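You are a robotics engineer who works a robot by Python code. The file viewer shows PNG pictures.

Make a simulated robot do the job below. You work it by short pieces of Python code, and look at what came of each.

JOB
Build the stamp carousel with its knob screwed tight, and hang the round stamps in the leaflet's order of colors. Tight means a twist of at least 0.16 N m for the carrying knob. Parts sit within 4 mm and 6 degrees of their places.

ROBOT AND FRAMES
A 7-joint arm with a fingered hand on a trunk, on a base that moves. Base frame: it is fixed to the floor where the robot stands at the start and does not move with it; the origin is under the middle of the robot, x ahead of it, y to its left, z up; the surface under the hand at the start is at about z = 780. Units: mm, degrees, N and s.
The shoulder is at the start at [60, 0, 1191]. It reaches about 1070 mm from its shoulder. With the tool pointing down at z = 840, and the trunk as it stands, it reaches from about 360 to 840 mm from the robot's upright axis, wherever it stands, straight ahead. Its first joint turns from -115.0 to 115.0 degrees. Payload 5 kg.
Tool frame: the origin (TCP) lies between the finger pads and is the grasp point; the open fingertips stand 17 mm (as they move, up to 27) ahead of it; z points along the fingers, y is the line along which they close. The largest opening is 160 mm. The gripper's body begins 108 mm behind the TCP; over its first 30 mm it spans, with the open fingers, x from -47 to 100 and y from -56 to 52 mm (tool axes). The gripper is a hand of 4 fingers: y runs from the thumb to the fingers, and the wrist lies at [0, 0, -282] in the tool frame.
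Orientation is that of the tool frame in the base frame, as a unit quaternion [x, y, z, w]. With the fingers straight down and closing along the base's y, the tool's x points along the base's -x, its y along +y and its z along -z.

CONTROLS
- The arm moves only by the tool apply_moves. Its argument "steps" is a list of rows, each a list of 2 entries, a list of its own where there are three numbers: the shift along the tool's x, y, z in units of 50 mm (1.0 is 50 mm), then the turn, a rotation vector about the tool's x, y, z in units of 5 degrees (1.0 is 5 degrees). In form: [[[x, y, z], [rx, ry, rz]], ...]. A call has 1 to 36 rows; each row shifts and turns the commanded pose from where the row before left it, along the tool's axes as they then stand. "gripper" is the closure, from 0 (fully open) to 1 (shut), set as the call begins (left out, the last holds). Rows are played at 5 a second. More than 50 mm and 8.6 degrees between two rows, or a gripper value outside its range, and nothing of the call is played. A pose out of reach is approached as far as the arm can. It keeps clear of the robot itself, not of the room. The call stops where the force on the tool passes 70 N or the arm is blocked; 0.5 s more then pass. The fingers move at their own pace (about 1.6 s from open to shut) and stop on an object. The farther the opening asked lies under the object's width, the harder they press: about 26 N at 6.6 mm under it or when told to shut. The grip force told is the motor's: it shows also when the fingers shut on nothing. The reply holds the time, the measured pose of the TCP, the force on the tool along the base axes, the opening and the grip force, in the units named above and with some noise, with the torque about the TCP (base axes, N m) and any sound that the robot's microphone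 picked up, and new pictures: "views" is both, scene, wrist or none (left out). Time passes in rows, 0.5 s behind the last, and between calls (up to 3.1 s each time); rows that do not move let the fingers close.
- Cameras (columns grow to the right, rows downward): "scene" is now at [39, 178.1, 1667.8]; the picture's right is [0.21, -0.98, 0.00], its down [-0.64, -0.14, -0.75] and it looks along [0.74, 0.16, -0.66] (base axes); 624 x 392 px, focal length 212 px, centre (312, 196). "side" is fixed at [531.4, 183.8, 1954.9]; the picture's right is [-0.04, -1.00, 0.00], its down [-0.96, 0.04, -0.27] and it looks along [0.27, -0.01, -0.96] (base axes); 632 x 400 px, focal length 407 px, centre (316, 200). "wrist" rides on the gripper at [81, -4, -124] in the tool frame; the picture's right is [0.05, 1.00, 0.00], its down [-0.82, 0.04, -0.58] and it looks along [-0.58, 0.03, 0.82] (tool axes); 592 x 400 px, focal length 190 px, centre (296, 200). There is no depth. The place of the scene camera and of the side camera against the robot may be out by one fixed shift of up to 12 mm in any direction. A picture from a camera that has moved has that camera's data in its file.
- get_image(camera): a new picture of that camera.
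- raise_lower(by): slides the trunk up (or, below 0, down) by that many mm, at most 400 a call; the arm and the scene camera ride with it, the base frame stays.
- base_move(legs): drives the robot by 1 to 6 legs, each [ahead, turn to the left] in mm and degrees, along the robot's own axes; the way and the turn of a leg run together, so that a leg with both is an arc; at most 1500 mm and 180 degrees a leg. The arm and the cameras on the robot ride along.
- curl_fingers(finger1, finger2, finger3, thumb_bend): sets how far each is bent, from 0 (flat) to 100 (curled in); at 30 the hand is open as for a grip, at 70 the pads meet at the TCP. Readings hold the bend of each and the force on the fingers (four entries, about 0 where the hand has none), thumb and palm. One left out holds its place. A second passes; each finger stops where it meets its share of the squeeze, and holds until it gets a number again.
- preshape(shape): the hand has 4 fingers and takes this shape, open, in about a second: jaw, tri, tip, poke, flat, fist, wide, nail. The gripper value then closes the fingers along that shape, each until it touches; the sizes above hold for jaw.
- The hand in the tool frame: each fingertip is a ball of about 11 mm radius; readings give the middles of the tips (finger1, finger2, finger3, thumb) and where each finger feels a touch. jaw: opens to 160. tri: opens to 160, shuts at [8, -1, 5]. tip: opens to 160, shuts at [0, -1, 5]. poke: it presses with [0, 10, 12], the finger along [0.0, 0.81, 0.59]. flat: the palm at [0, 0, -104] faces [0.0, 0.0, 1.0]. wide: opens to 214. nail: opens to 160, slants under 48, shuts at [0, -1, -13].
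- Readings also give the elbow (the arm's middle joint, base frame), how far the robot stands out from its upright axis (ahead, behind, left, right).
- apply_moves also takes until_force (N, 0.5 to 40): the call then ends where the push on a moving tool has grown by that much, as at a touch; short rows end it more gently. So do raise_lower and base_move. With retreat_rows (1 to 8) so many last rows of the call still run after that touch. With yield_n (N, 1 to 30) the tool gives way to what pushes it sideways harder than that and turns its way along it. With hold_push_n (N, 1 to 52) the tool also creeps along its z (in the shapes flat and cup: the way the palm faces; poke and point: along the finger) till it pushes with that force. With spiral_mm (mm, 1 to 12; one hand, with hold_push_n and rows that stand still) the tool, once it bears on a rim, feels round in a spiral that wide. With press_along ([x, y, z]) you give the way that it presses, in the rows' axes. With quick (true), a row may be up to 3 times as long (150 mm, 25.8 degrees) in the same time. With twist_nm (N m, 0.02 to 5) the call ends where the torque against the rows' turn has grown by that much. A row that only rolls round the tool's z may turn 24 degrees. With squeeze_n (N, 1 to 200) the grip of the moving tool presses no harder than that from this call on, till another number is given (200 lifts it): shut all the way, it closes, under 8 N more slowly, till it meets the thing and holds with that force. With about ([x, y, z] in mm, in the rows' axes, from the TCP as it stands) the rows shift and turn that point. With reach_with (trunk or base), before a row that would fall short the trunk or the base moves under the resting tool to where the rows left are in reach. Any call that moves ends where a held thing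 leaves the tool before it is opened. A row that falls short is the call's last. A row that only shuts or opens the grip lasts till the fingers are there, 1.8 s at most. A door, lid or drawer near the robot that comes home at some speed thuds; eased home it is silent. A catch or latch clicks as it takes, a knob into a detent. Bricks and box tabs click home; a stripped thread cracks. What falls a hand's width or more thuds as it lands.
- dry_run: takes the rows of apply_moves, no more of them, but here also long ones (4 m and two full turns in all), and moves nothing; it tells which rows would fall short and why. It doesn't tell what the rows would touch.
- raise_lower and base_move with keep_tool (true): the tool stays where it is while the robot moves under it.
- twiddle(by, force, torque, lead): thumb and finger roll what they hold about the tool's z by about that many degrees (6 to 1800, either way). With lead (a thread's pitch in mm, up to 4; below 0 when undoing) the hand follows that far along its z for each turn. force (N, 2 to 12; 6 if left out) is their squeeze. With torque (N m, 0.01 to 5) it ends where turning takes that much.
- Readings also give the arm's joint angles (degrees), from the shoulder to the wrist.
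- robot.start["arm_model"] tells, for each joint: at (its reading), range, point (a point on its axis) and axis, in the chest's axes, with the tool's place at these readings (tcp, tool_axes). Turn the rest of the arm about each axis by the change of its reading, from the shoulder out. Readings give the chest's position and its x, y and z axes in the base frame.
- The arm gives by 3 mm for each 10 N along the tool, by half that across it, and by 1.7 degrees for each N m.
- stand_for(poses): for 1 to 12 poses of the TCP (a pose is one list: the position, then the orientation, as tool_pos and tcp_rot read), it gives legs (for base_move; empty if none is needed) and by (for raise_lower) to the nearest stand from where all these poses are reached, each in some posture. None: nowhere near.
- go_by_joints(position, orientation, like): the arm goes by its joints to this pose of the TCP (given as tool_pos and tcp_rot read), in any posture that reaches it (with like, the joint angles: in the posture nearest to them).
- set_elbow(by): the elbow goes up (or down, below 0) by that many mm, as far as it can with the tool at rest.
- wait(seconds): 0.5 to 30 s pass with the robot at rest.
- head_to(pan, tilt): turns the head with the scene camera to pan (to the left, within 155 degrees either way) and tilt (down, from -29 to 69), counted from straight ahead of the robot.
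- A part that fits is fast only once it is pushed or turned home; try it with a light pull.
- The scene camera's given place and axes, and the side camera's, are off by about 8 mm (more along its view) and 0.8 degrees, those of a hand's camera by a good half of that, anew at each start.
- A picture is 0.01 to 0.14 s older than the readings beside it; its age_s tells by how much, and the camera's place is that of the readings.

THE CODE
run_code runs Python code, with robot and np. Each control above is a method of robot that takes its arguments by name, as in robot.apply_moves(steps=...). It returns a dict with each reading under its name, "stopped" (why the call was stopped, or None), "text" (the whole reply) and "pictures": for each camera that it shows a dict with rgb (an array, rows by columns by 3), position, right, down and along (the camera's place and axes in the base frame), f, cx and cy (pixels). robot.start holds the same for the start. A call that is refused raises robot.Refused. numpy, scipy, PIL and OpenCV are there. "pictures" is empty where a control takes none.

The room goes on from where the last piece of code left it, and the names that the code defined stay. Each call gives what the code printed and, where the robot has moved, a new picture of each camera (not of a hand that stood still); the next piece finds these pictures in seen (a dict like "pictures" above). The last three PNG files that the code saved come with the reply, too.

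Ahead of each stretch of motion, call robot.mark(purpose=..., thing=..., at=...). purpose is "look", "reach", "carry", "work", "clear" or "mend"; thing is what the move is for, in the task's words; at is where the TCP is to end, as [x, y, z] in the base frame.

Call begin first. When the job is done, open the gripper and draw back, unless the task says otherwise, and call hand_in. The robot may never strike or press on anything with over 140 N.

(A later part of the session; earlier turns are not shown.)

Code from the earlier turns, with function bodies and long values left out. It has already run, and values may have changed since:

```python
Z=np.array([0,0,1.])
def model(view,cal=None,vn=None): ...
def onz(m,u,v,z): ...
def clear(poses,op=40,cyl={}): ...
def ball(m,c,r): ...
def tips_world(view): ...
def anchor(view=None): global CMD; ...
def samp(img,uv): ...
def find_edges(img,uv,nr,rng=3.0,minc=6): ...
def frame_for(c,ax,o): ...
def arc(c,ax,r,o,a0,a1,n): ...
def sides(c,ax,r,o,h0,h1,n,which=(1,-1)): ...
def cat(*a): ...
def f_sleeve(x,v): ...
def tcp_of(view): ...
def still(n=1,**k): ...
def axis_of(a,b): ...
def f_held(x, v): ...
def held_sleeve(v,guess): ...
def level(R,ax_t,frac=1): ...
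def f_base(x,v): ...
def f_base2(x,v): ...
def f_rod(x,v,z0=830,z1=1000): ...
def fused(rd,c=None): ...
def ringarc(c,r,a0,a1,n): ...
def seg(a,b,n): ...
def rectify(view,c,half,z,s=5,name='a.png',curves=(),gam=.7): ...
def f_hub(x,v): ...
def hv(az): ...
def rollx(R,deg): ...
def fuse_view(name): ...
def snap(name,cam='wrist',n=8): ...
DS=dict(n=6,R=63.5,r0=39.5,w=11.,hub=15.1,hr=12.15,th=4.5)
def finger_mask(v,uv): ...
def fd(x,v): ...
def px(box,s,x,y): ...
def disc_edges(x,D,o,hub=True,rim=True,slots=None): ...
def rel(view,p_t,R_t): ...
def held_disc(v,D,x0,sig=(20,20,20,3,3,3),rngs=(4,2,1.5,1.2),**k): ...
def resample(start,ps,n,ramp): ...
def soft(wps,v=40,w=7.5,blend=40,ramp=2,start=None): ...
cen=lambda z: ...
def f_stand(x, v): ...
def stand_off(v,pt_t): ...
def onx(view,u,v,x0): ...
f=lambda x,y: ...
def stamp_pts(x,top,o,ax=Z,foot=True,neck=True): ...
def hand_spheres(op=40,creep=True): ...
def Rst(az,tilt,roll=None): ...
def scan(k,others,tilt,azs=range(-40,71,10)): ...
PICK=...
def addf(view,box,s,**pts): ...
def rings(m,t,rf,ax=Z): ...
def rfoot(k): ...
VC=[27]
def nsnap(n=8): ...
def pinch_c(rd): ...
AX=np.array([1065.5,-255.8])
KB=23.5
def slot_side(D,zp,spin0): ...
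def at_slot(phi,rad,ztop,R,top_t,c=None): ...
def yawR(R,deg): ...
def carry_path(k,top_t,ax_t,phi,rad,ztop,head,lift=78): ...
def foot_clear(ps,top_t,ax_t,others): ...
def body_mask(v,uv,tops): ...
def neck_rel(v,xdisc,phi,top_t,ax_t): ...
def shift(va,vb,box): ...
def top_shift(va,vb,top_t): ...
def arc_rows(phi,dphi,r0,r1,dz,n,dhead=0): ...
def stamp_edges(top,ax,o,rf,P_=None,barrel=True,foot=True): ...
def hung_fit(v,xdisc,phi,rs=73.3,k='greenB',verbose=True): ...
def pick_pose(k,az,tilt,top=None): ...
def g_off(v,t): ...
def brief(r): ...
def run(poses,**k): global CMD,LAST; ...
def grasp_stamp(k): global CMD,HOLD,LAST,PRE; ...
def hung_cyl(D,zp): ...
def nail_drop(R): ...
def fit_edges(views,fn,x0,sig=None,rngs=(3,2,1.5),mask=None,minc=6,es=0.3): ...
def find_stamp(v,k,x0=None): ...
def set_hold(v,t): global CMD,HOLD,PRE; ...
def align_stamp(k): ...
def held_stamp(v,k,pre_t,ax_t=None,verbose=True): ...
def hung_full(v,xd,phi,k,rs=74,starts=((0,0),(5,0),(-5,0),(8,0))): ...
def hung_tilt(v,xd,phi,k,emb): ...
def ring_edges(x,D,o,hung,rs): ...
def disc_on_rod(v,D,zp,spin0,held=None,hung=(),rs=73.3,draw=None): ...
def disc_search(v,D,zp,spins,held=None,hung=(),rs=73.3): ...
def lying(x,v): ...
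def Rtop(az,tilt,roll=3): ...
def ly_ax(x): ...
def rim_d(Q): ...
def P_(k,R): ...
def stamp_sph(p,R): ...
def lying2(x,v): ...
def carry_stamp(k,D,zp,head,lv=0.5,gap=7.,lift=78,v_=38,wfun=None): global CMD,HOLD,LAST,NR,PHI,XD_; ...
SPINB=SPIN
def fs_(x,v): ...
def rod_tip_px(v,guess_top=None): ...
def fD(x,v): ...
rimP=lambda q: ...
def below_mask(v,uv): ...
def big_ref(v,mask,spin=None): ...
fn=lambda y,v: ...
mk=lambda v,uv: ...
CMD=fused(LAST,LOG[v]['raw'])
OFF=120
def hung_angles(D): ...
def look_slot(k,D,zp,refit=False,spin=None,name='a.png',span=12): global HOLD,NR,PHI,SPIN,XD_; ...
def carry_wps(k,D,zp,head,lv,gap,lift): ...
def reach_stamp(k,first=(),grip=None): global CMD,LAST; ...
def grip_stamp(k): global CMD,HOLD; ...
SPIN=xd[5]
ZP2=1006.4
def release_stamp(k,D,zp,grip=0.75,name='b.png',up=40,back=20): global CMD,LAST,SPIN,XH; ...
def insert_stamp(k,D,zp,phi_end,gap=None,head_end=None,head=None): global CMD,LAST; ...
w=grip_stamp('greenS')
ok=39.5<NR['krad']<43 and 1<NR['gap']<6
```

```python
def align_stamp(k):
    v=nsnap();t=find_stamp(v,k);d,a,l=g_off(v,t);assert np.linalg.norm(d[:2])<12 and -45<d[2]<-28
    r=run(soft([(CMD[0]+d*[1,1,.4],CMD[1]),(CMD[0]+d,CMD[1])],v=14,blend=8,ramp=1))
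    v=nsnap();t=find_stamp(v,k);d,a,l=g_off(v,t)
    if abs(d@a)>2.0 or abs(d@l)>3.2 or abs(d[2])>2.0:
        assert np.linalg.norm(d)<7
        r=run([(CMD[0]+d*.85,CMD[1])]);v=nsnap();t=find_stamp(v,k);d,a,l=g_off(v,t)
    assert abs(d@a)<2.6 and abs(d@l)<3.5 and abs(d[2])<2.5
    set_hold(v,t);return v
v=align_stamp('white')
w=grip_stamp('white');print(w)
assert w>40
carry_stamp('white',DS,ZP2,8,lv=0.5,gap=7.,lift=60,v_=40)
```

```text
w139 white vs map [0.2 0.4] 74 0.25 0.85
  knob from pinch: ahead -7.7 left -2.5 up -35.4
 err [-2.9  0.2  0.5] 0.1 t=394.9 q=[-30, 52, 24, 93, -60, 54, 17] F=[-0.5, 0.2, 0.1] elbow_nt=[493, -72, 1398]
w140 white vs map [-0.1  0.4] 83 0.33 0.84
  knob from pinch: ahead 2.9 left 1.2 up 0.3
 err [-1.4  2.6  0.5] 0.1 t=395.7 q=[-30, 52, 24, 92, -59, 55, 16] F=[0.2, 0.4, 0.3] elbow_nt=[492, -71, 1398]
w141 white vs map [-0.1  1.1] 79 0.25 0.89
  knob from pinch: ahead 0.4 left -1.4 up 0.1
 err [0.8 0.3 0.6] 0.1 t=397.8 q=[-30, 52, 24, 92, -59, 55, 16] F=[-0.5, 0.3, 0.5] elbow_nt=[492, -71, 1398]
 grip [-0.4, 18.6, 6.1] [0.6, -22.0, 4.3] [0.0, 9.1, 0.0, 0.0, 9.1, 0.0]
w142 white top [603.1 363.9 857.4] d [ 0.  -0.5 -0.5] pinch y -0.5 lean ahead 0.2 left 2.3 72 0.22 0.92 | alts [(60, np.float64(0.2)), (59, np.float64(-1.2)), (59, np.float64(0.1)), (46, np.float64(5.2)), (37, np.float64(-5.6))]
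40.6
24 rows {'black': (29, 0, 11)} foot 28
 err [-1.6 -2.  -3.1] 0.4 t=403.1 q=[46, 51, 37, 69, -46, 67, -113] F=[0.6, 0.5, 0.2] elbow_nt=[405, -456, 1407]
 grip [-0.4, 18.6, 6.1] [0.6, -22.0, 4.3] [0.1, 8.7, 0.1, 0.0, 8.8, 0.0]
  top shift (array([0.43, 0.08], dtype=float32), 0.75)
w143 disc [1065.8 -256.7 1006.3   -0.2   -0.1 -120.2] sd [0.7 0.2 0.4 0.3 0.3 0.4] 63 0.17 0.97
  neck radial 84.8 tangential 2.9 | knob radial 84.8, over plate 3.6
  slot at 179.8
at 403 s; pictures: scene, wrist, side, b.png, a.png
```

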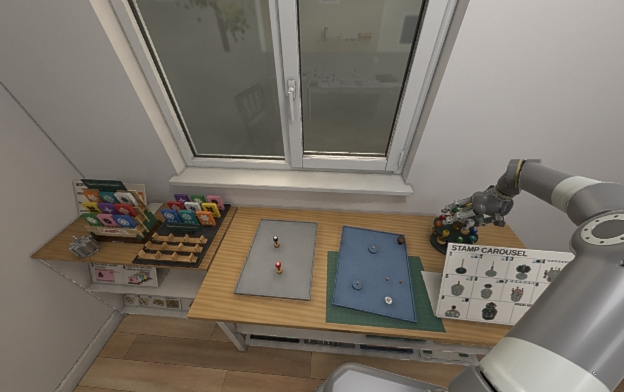

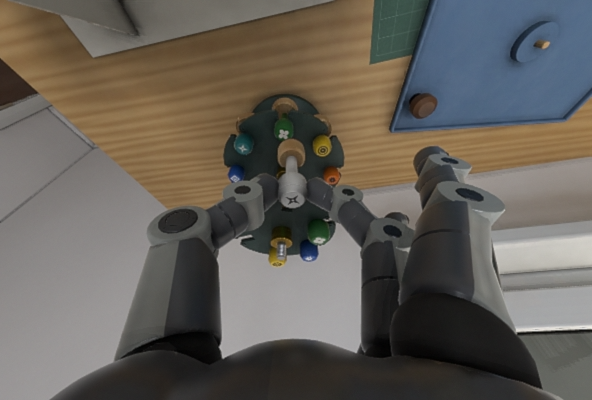

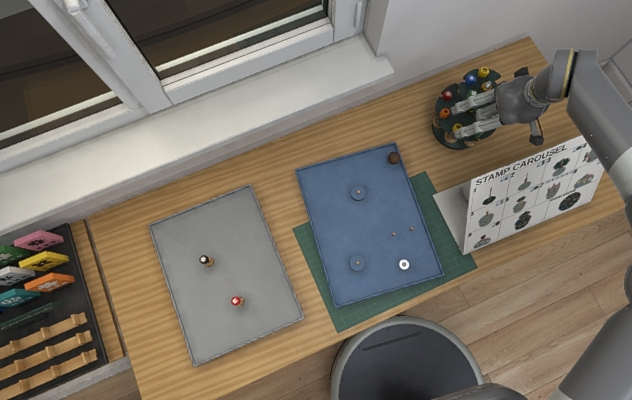

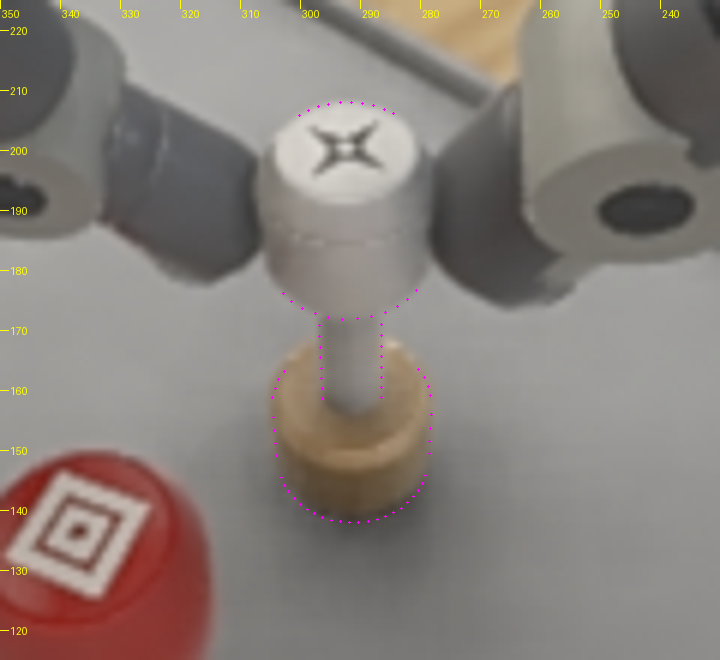

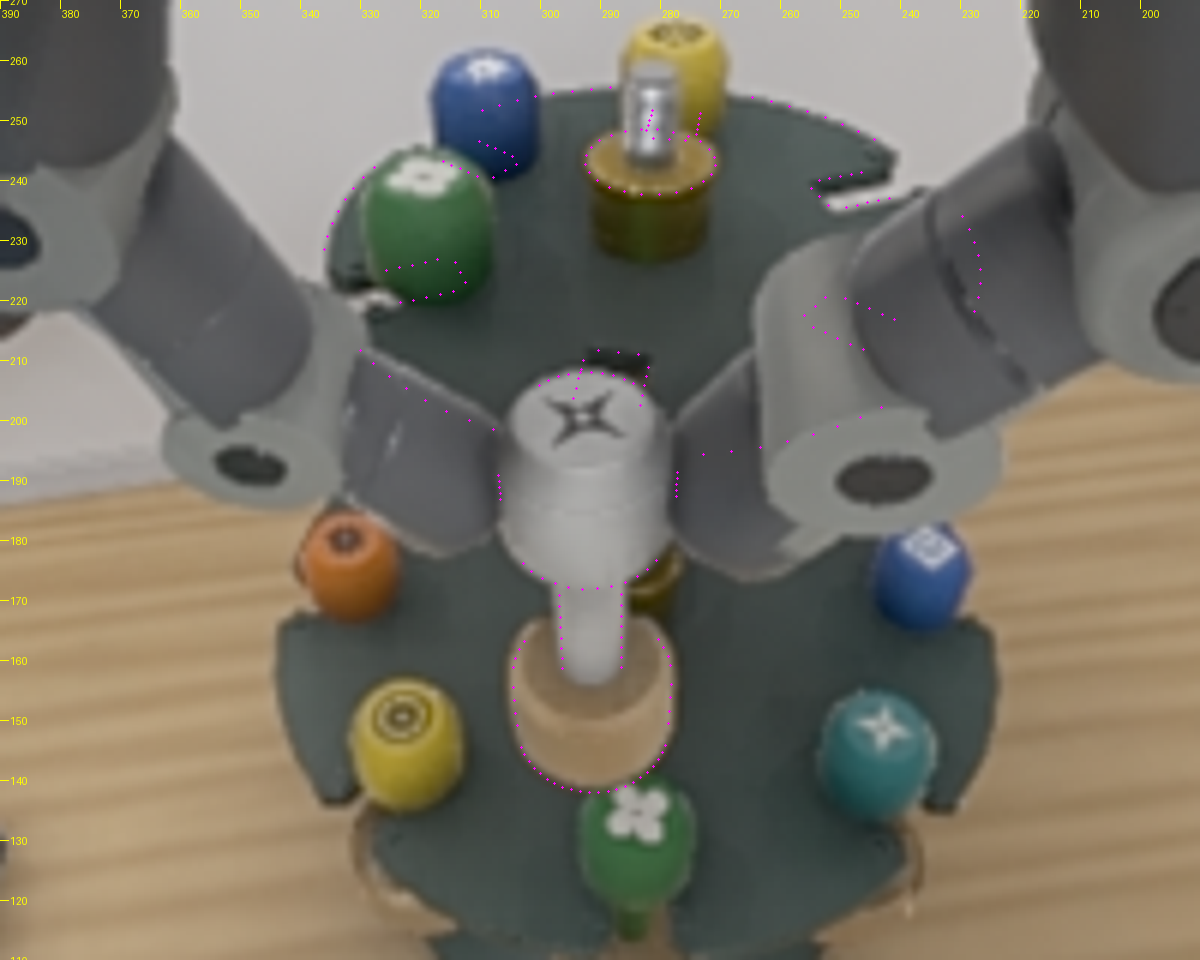

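```python
insert_stamp('white',DS,ZP2,115,head_end=-23)
ok=39.5<NR['krad']<43 and 1<NR['gap']<6
print(ok)
if ok: release_stamp('white',DS,ZP2)
```

```text
nail under knob 2.8 {'greenS_h': (3, 7, 0), 'hubS': (18, 7, 6)}
 err [-3.5 -1.1 -2.2] 0.4 t=405.4 q=[41, 57, 35, 55, -48, 74, -118] F=[1.4, -0.5, -0.2] elbow_nt=[439, -449, 1374]
  top shift None
w144 disc [1065.5 -256.4 1006.8    0.1    0.  -120. ] sd [0.4 0.2 0.4 0.4 0.3 0.4] 50 0.14 0.96
  neck radial 44.3 tangential -0.2 | knob radial 44.3, over plate 6.8
  slot at 180.0
{'rod': (10, 9, 6), 'hubS': (3, 9, 6)}
 err [-4.  -2.3 -0.7] 0.3 t=407.6 q=[29, 59, 25, 48, -48, 78, -84] F=[-0.8, 0.7, -0.4] elbow_nt=[486, -411, 1362]
  top shift None
w145 disc [1065.5 -256.8 1007.    -0.1    0.  -182. ] sd [0.2 0.3 0.4 0.5 0.3 0.2] 45 0.15 0.93
  neck radial 41.0 tangential -1.9 | knob radial 41.1, over plate 6.8
  slot at 118.0
False
at 408 s; pictures: scene, wrist, side, a.png
```

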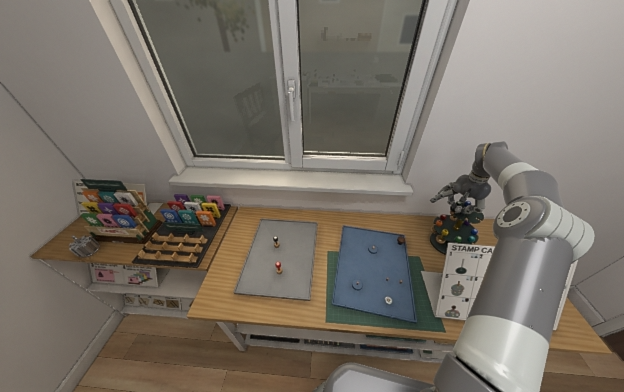

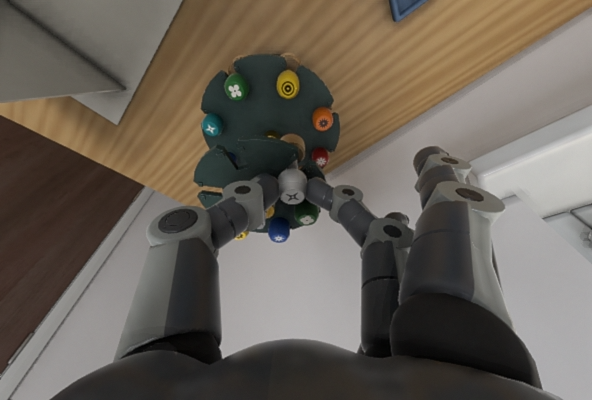

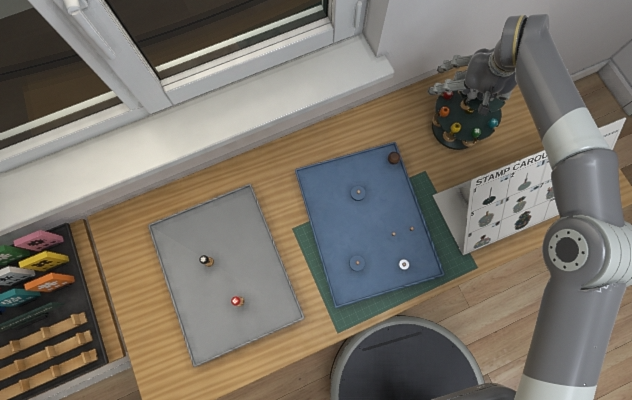

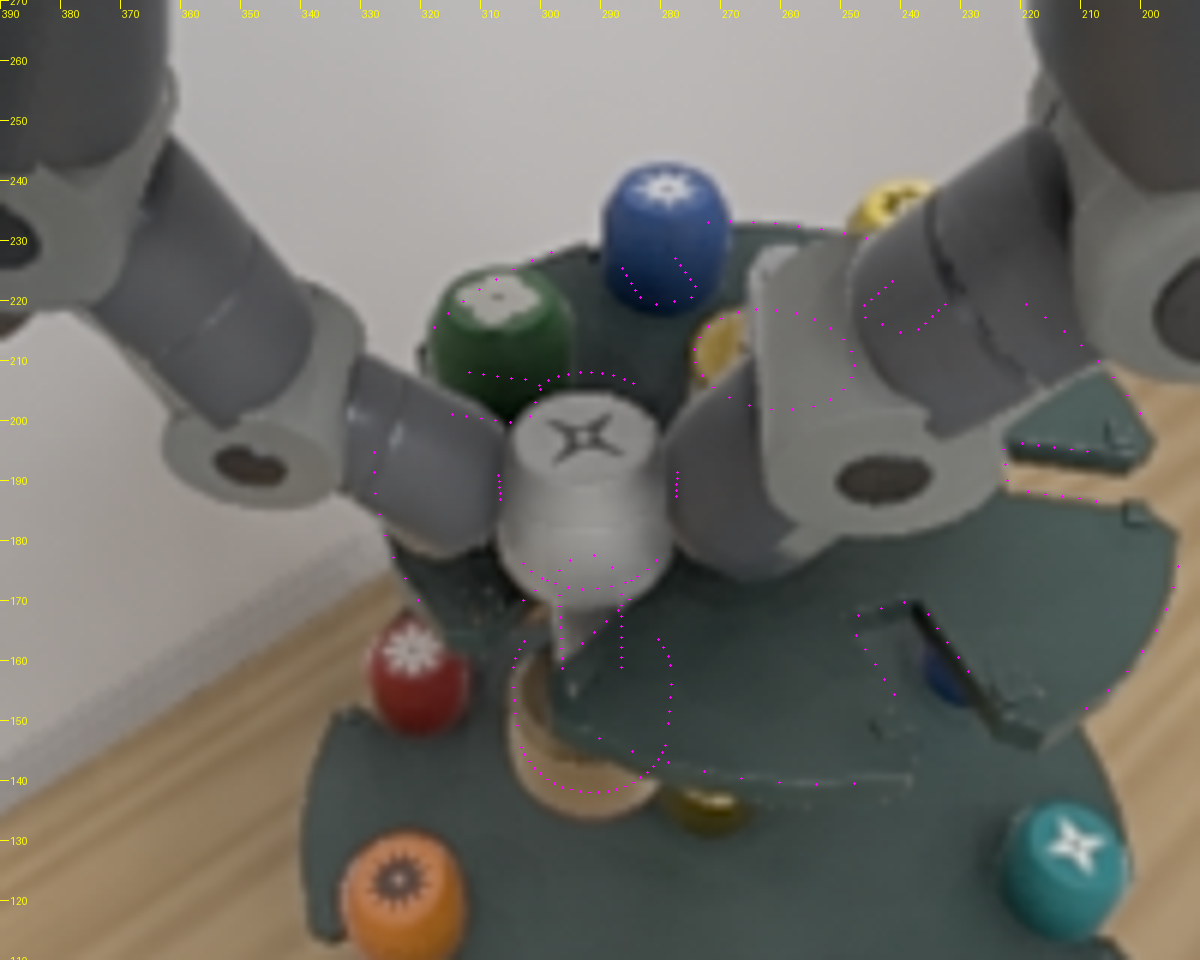

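```python
p0,R0=CMD;vprev='w%d'%VC[0]
r=run([(p0-hv(PHI)*2.2-Z*2.3,R0)]);print(r['fingertips'],r['finger forces'])
look_slot('white',DS,ZP2,span=5)
print(shift(vprev,'w%d'%VC[0],(283,190,303,204)))
```

```text
err [-3.1 -2.1 -1.3] 0.3 t=408.3 q=[29, 59, 25, 47, -48, 78, -85] F=[-1.9, 1.7, -0.5] elbow_nt=[483, -409, 1358]
[[30.4, 97.8, 3.5], [-0.4, 18.6, 6.1], [-30.9, 94.6, 4.8], [0.6, -22.0, 4.3]] [0.1, 10.5, 0.0, 0.1, 8.4, 0.1]
  top shift None
w146 disc [1065.6 -256.6 1006.6   -0.1   -0.3 -181.9] sd [0.3 0.3 0.4 0.5 0.3 0.3] 43 0.26 0.98
  neck radial 40.0 tangential -2.4 | knob radial 40.0, over plate 4.4
  slot at 118.1
(array([0.18, 0.21], dtype=float32), 0.93)
at 408 s; pictures: scene, wrist, side, a.png
```

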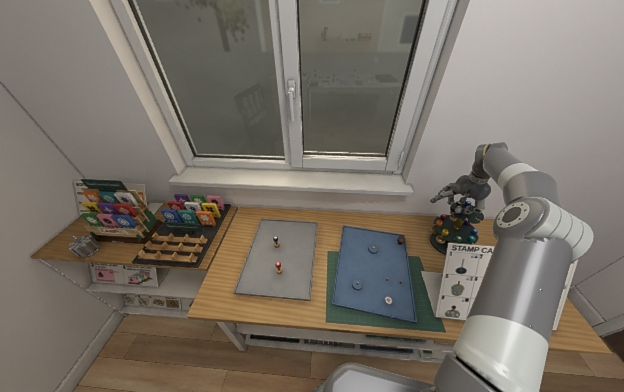

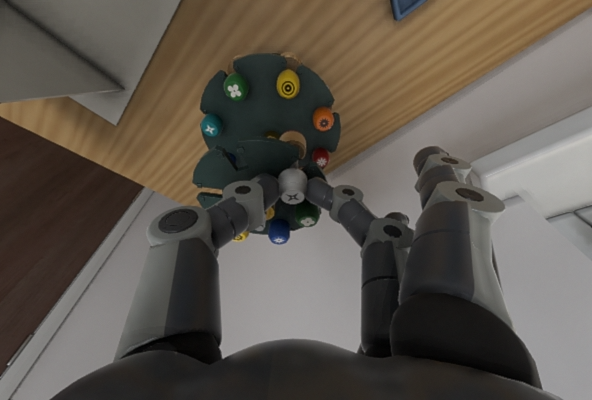

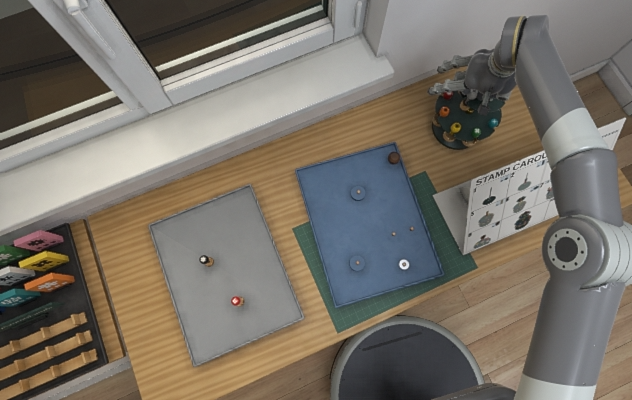

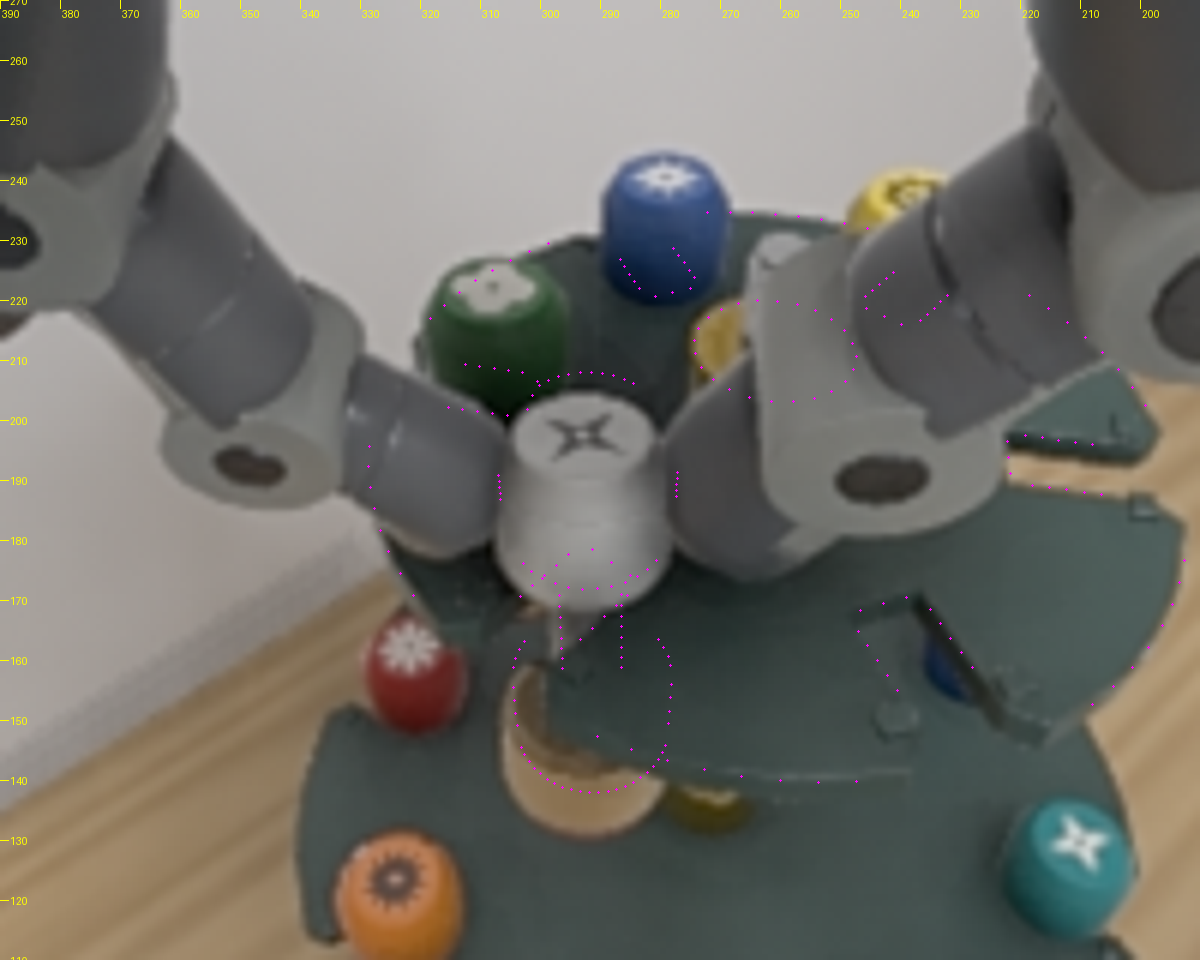

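```python
release_stamp('white',DS,ZP2)
v='w%d'%VC[0]
def top_mask(v,uv):
    m=model(v);ok=finger_mask(v,uv)
    for i,(u_,v_) in enumerate(uv):
        for z_,r_ in((ZP2,66),(ZP2-5,66),(ZP2+20,58),(ZP2-40,58)):
            if np.linalg.norm(onz(m,u_,v_,z_)[:2]-AX)<r_:ok[i]=False
    return ok
y,pts=big_ref(v,top_mask,SPINB-3);SPINB=y[5];print('big red at',(SPINB+135+45*5)%360)
```

```text
err [-2.  -1.4 -1. ] 0.2 t=410.9 q=[31, 54, 27, 52, -50, 79, -84] F=[-0.2, 1.3, 0.4] elbow_nt=[467, -403, 1391]
w147 disc [1065.7 -257.3 1006.5   -0.3    0.1 -181.9] sd [0.3 0.2 0.4 0.4 0.3 0.2] 70 0.24 0.99
  disc turned by 0.0 on release; next slot 178.1
[44.   0.2  0.1 -0.7  1. ] [0.3 0.3 0.6 0.3 0.3] 59 0.19 0.95
[44.   0.2  0.1 -0.7  1. ] [0.3 0.3 0.6 0.3 0.3] 59 0.19 0.95
[44.   0.2  0.1 -0.7  1. ] [0.3 0.3 0.6 0.3 0.3] 59 0.19 0.95
big ref [1064.6 -255.5  893.6   -0.2    0.1 -304.2] [0.2 0.2 0.5 0.3 0.3 0.3] 51 0.39 0.86
big red at 55.80698894509152
at 411 s; pictures: scene, wrist, side, b.png
```

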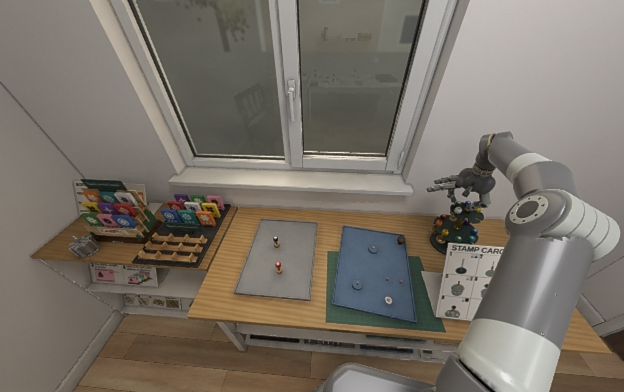

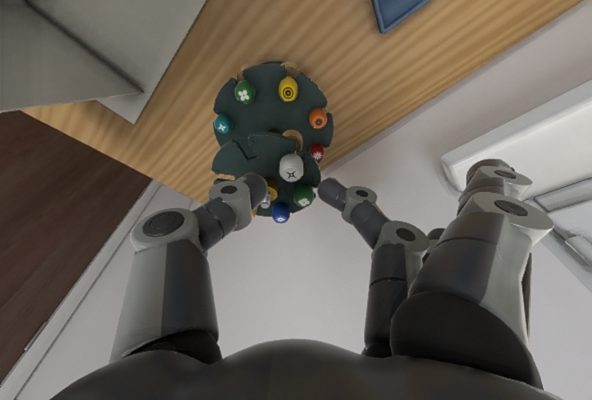

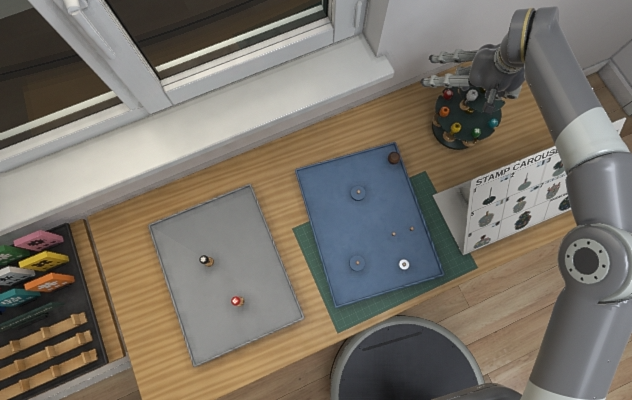

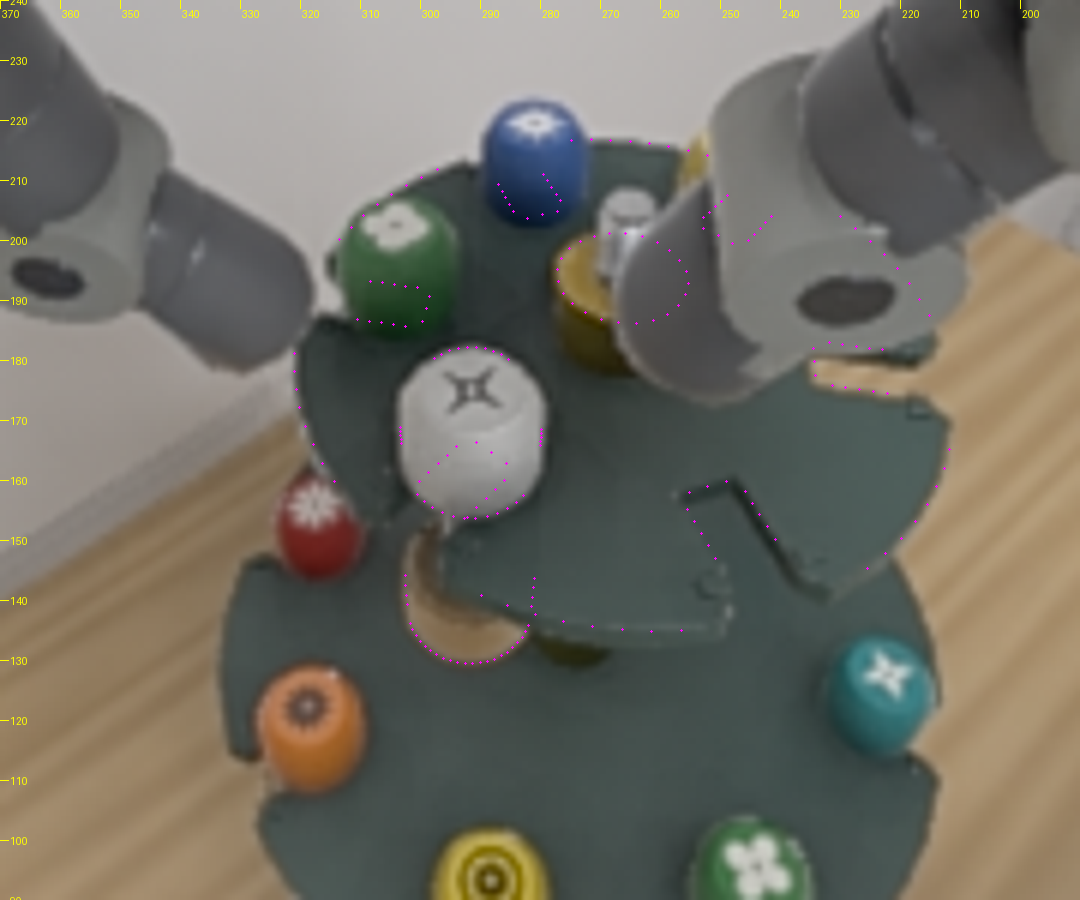

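```python
GS=np.array([0.8,-1.6,5.])
reach_stamp('redS',grip=0.72)
v=align_stamp('redS')
w=grip_stamp('redS');print(w)
assert w>40
carry_stamp('redS',DS,ZP2,6,lv=0.5,gap=7.,lift=72,v_=40)
```

```text
19 rows {'redS': 20, 'white_h': 28}
 err [ 0.5  1.4 -2.3] 0.4 t=415.2 q=[-29, 50, 31, 94, -64, 53, -9] F=[-0.1, -0.1, -0.5] elbow_nt=[487, -75, 1414]
w148 redS vs map [ 0.8 -0.2] 80 0.16 0.93
  knob from pinch: ahead 0.2 left -1.1 up -33.3
 err [ 1.1  2.2 -1.8] 0.4 t=416.4 q=[-30, 53, 29, 94, -66, 50, -6] F=[-0.3, 1.0, 0.2] elbow_nt=[492, -65, 1396]
w149 redS vs map [0.2 0.1] 84 0.22 0.92
  knob from pinch: ahead 0.5 left -0.6 up -0.3
 err [1.6 0.3 0.6] 0.1 t=418.3 q=[-30, 53, 29, 94, -66, 50, -6] F=[-0.7, -0.5, 0.3] elbow_nt=[492, -67, 1394]
 grip [-0.2, 17.7, 5.9] [0.6, -23.3, 4.0] [0.0, 8.1, 0.1, 0.1, 8.2, 0.0]
w150 redS top [567.  410.5 857.3] d [-0.  -0.4 -0.1] pinch y -1.6 lean ahead 0.4 left 1.1 74 0.2 0.93 | alts [(64, np.float64(0.4)), (64, np.float64(0.4)), (64, np.float64(0.4)), (60, np.float64(-1.4)), (41, np.float64(4.7))]
41.0
25 rows {} foot 99
 err [-0.1 -3.   0.6] 0.6 t=423.8 q=[45, 50, 37, 69, -47, 68, -110] F=[0.4, 0.0, 0.7] elbow_nt=[405, -454, 1410]
 grip [-0.2, 17.7, 5.9] [0.6, -23.3, 4.0] [0.1, 8.0, 0.1, 0.1, 8.0, 0.1]
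  top shift (array([0.17, 0.26], dtype=float32), 0.89)
w151 disc [1066.4 -256.8 1006.6    0.     0.  -181.7] sd [0.6 0.2 0.4 0.4 0.3 0.4] 54 0.16 1.0
  neck radial 83.2 tangential 1.1 | knob radial 83.2, over plate 7.8
  slot at 178.3
at 424 s; pictures: scene, wrist, side, b.png, a.png
```

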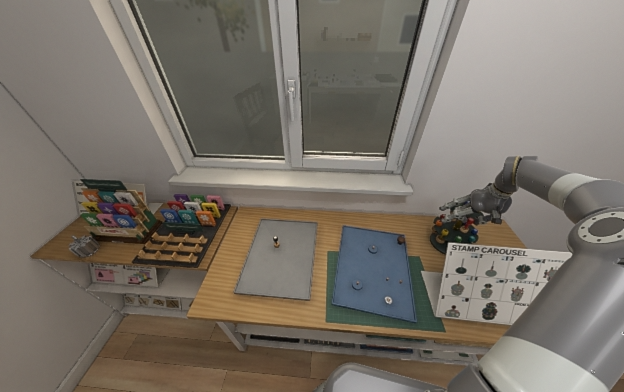

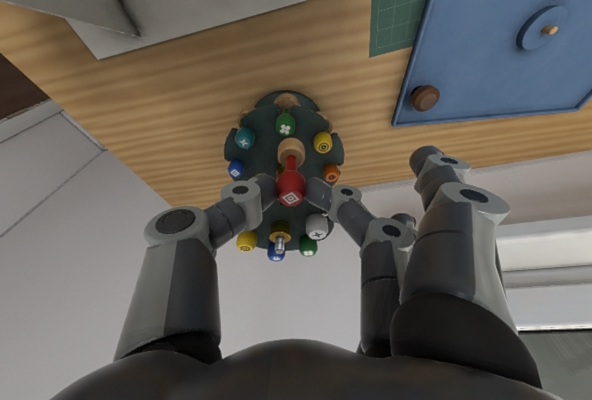

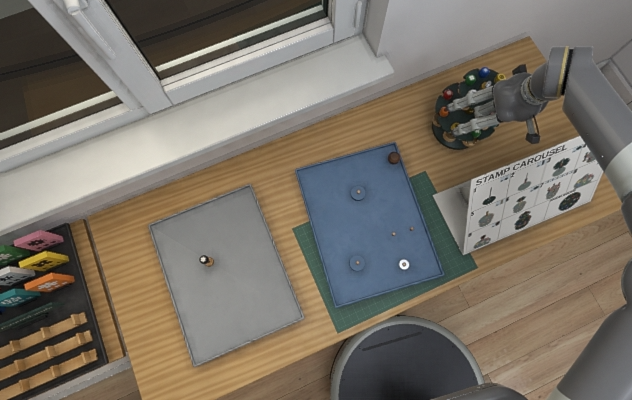

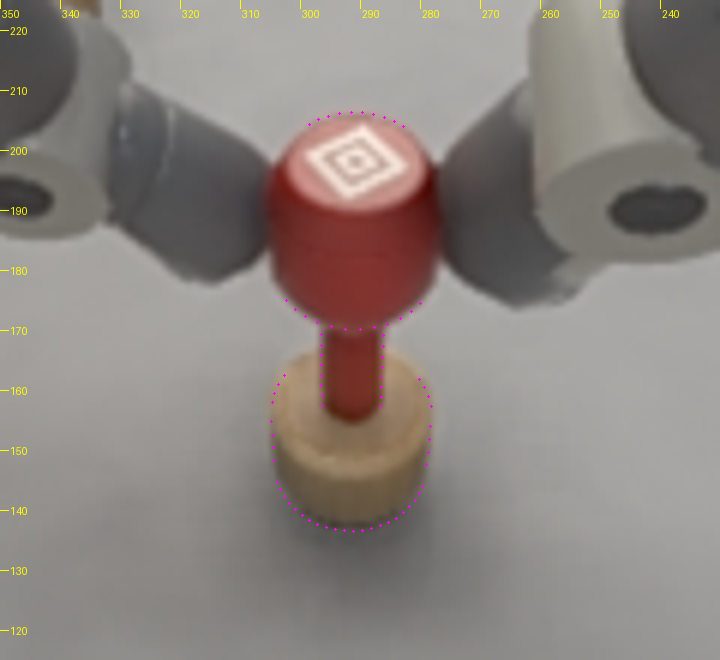

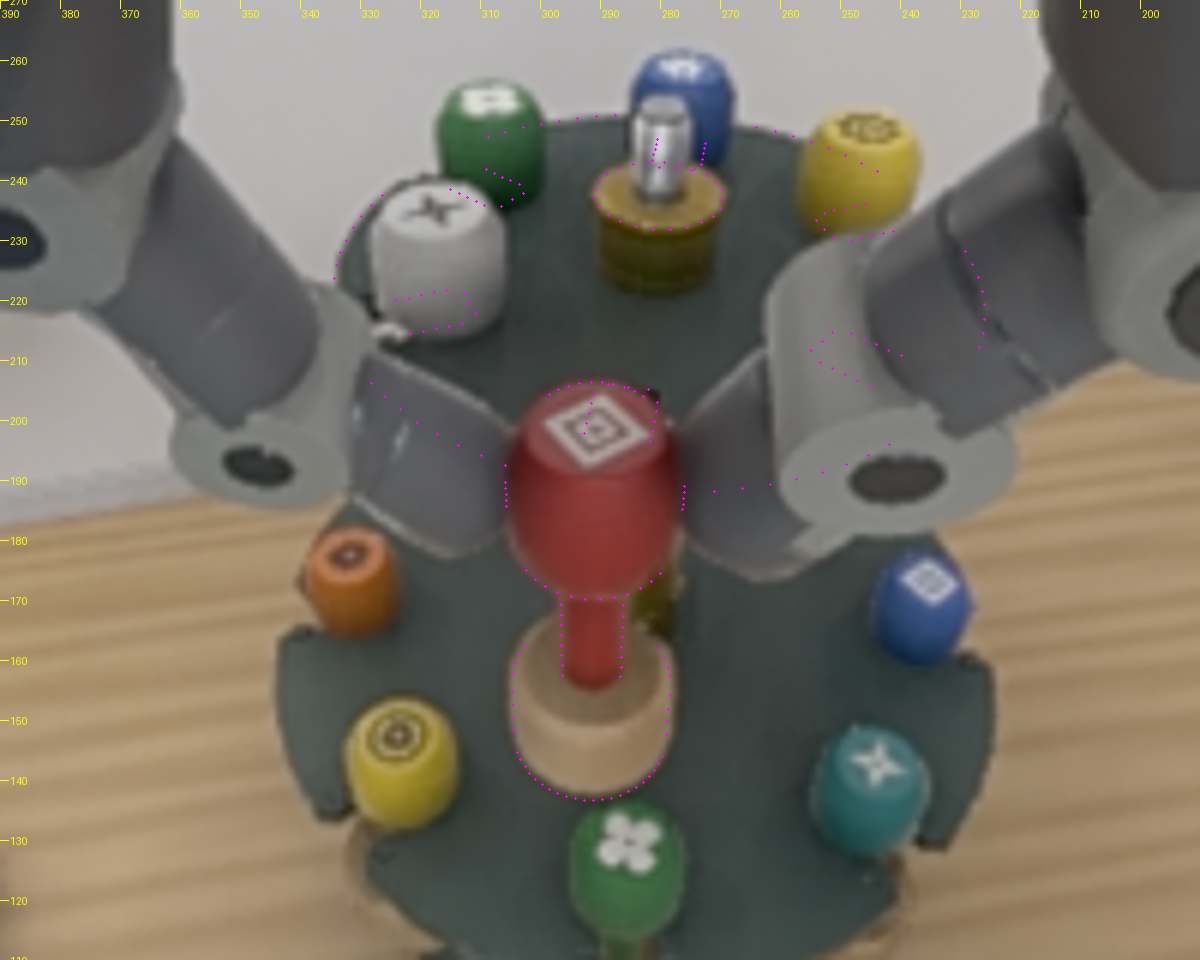

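```python
insert_stamp('redS',DS,ZP2,111.5,head_end=-29)
ok=39.5<NR['krad']<43 and 1<NR['gap']<6
print(ok)
if ok:
    release_stamp('redS',DS,ZP2)
    v='w%d'%VC[0];y,pts=big_ref(v,top_mask,SPINB-1);SPINB=y[5];print('big red at',(SPINB+135+45*5)%360,'white at',(SPIN+OFF+180)%360)
```

```text
nail under knob 1.3 {'white_h': (3, 7, 1), 'hubS': (18, 7, 6)}
 err [ 0.6 -2.9  0.9] 0.6 t=426.0 q=[40, 57, 35, 56, -49, 74, -115] F=[0.5, -0.1, -0.3] elbow_nt=[439, -450, 1373]
  top shift (array([0.19, 0.3 ], dtype=float32), 0.88)
w152 disc [1065.9 -257.  1006.9    0.     0.1 -180.9] sd [0.4 0.2 0.4 0.4 0.3 0.4] 48 0.16 0.98
  neck radial 42.6 tangential 0.5 | knob radial 42.7, over plate 5.3
  slot at 179.1
{'rod': (14, 10, 6), 'hubS': (7, 10, 6)}
 err [ 0.9 -1.7  0.3] 0.4 t=428.7 q=[27, 60, 24, 45, -50, 80, -79] F=[-0.2, 0.7, -0.5] elbow_nt=[494, -401, 1347]
  top shift (array([0.06, 0.18], dtype=float32), 0.91)
w153 disc [1066.3 -256.2 1006.7    0.    -0.4 -246.2] sd [0.2 0.3 0.4 0.5 0.3 0.3] 45 0.2 0.93
  neck radial 41.8 tangential -2.1 | knob radial 41.9, over plate 3.0
  slot at 113.8
True
 err [ 0.2 -2.4  0. ] 0.3 t=431.4 q=[28, 54, 24, 50, -49, 80, -78] F=[-0.4, -0.3, 0.0] elbow_nt=[475, -393, 1383]
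w154 disc [1066.  -256.1 1006.8   -0.3   -0.  -246. ] sd [0.3 0.2 0.4 0.4 0.3 0.2] 70 0.17 0.96
  disc turned by 0.3 on release; next slot 174.0
[43.7  0.1 -0.  -0.7  0.8] [0.4 0.3 0.6 0.3 0.3] 56 0.2 0.95
[43.7  0.1 -0.  -0.7  0.8] [0.4 0.3 0.6 0.3 0.3] 56 0.2 0.93
[43.7  0.1  0.  -0.8  0.8] [0.4 0.3 0.6 0.3 0.3] 56 0.2 0.93
big ref [1064.6 -255.4  893.5    0.1   -0.1 -306.5] [0.2 0.2 0.4 0.3 0.3 0.4] 44 0.19 0.98
big red at 53.468319495844526 white at 54.01422922192313
at 431 s; pictures: scene, wrist, side, a.png, b.png
```

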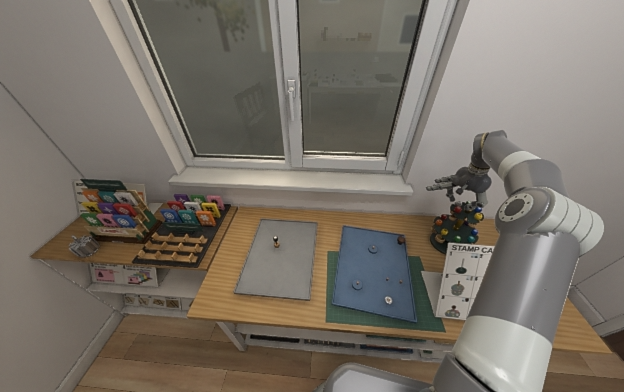

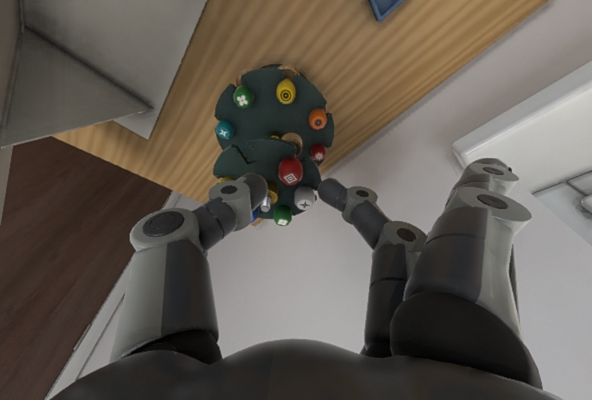

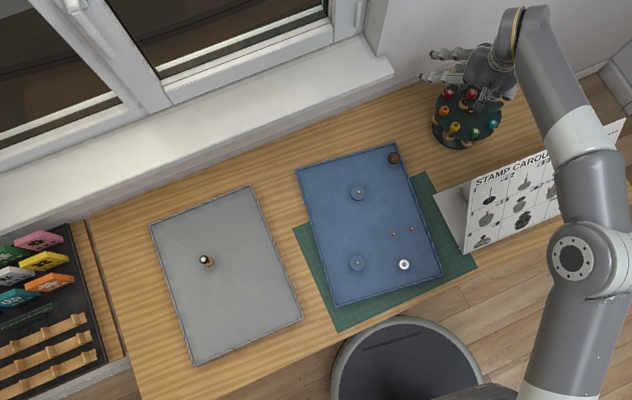

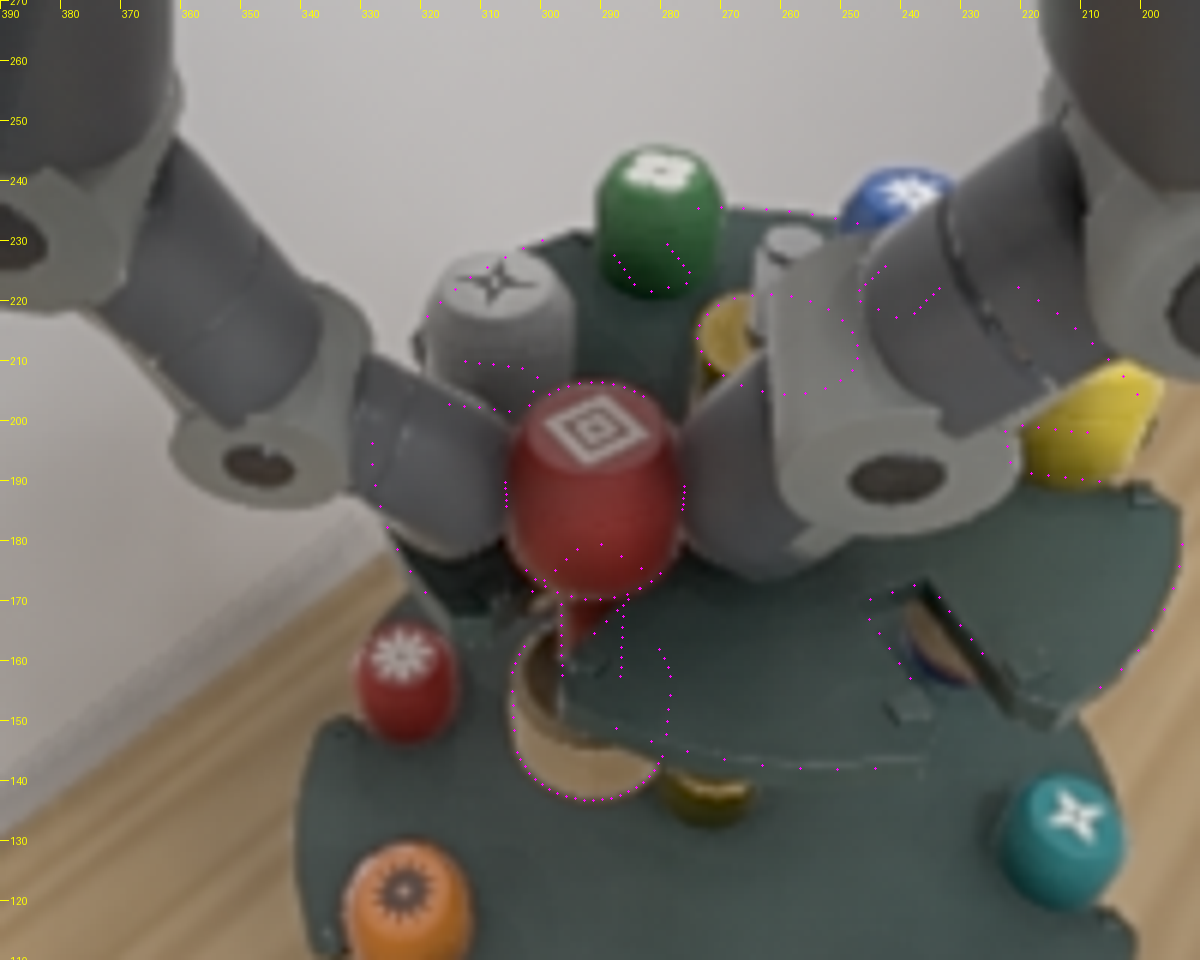

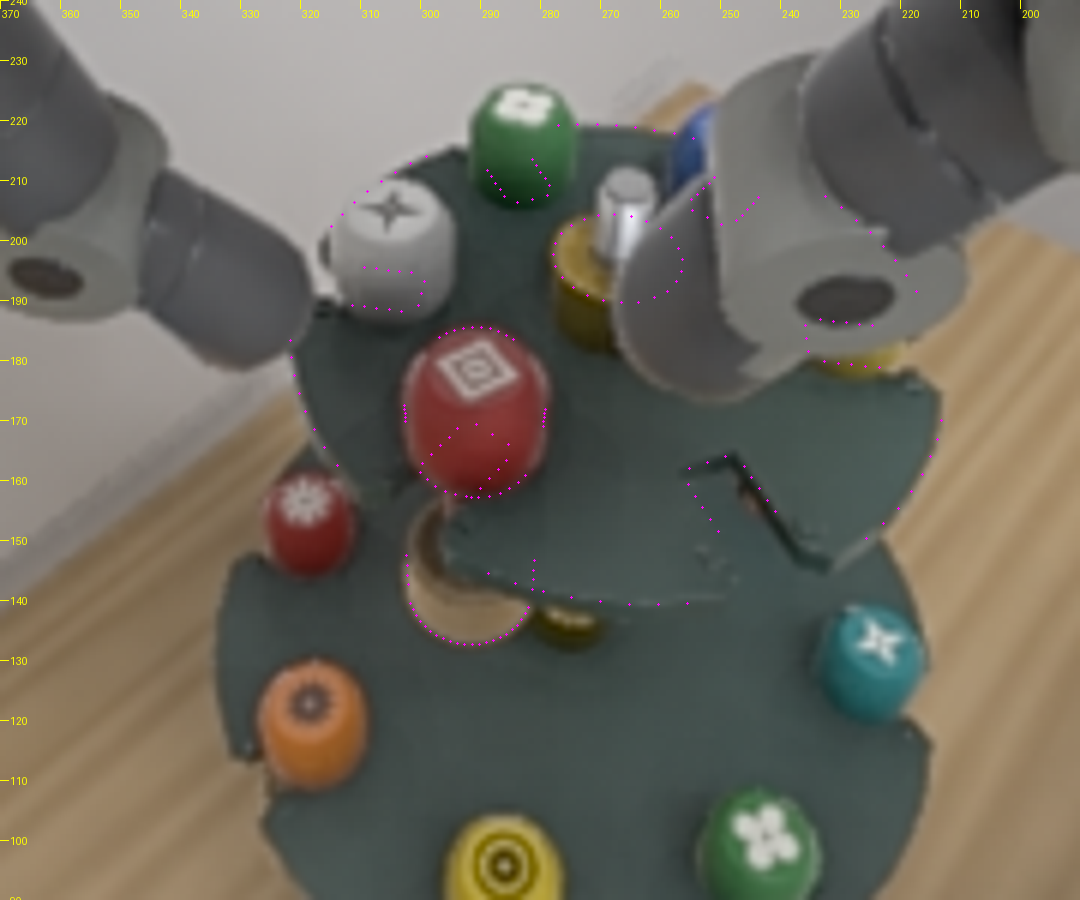

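```python
for tl in(12,20,28):
    out=[]
    for hd2 in(-12,-9,-6,-3):
        R_=Rst(hd2,tl);p_=np.array([*(AX+42*hv(174)[:2]),ZP2+KB+4-9])-R_@GS
        c=clear([(p_,R_)],28,hung_cyl(DS,ZP2));out.append((hd2,c['yellowS_h'][0],c['yellowS_h'][2],c['redS_h'][0],c['redS_h'][2]))
    print(tl,out)
GH=9.2;PICK['black']=(-3,24)
reach_stamp('black',grip=0.72)
v=align_stamp('black')
w=grip_stamp('black');print(w)
assert w>40
carry_stamp('black',DS,ZP2,-8,lv=0.3,gap=7.,lift=55,v_=40)
```

```text
12 [(-12, -1, 6, -6, 1), (-9, -2, 6, -4, 1), (-6, -4, 6, -2, 1), (-3, -5, 6, -1, 1)]
20 [(-12, -1, 6, -5, 1), (-9, -3, 6, -3, 1), (-6, -4, 6, -2, 1), (-3, -5, 6, 0, 0)]
28 [(-12, -1, 6, -4, 1), (-9, -3, 6, -3, 0), (-6, -4, 6, -1, 0), (-3, -5, 6, 0, 0)]
20 rows {'black': 20, 'redS_h': 28}
 err [-1.3 -0.3  1.1] 0.3 t=435.8 q=[-38, 63, 25, 66, -73, 66, -11] F=[0.2, -0.7, 0.9] elbow_nt=[500, -16, 1336]
w155 black vs map [2.4 0.8] 83 0.16 0.93
  knob from pinch: ahead 4.3 left 0.5 up -37.8
 err [-1.5  1.   0.9] 0.3 t=437.0 q=[-38, 67, 24, 64, -74, 64, -9] F=[-0.1, -0.4, 0.2] elbow_nt=[509, -10, 1310]
w156 black vs map [2.6 0.6] 78 0.27 0.88
  knob from pinch: ahead -0.5 left 0.2 up 1.0
 err [-0.3  0.8  0.4] 0.0 t=439.1 q=[-38, 67, 24, 64, -74, 63, -9] F=[0.4, 0.4, 0.1] elbow_nt=[505, -10, 1310]
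 grip [0.4, 19.7, 6.6] [0.3, -22.8, 4.0] [0.0, 8.8, 0.0, 0.0, 8.9, 0.0]
w157 black top [678.9 497.9 857.4] d [-0.   0.1 -0. ] pinch y -0.4 lean ahead 0.5 left 0.9 71 0.17 0.99 | alts [(66, np.float64(0.5)), (66, np.float64(0.5)), (66, np.float64(0.5)), (57, np.float64(-1.8)), (50, np.float64(5.1))]
42.5
25 rows {} foot 99
 err [ 0.7 -1.7 -1. ] 0.2 t=444.5 q=[46, 42, 34, 85, -47, 43, -80] F=[0.4, 0.1, -0.2] elbow_nt=[380, -429, 1452]
 grip [0.4, 19.7, 6.6] [0.3, -22.8, 4.0] [0.1, 8.8, 0.0, 0.1, 8.8, 0.0]
  top shift (array([ 0.17, -0.01], dtype=float32), 0.93)
w158 disc [1066.2 -256.4 1006.8   -0.1    0.  -245.7] sd [0.7 0.2 0.4 0.5 0.3 0.3] 43 0.13 1.0
  neck radial 82.5 tangential 0.9 | knob radial 82.5, over plate 6.4
  slot at 174.3
at 444 s; pictures: scene, wrist, side, b.png, a.png
```

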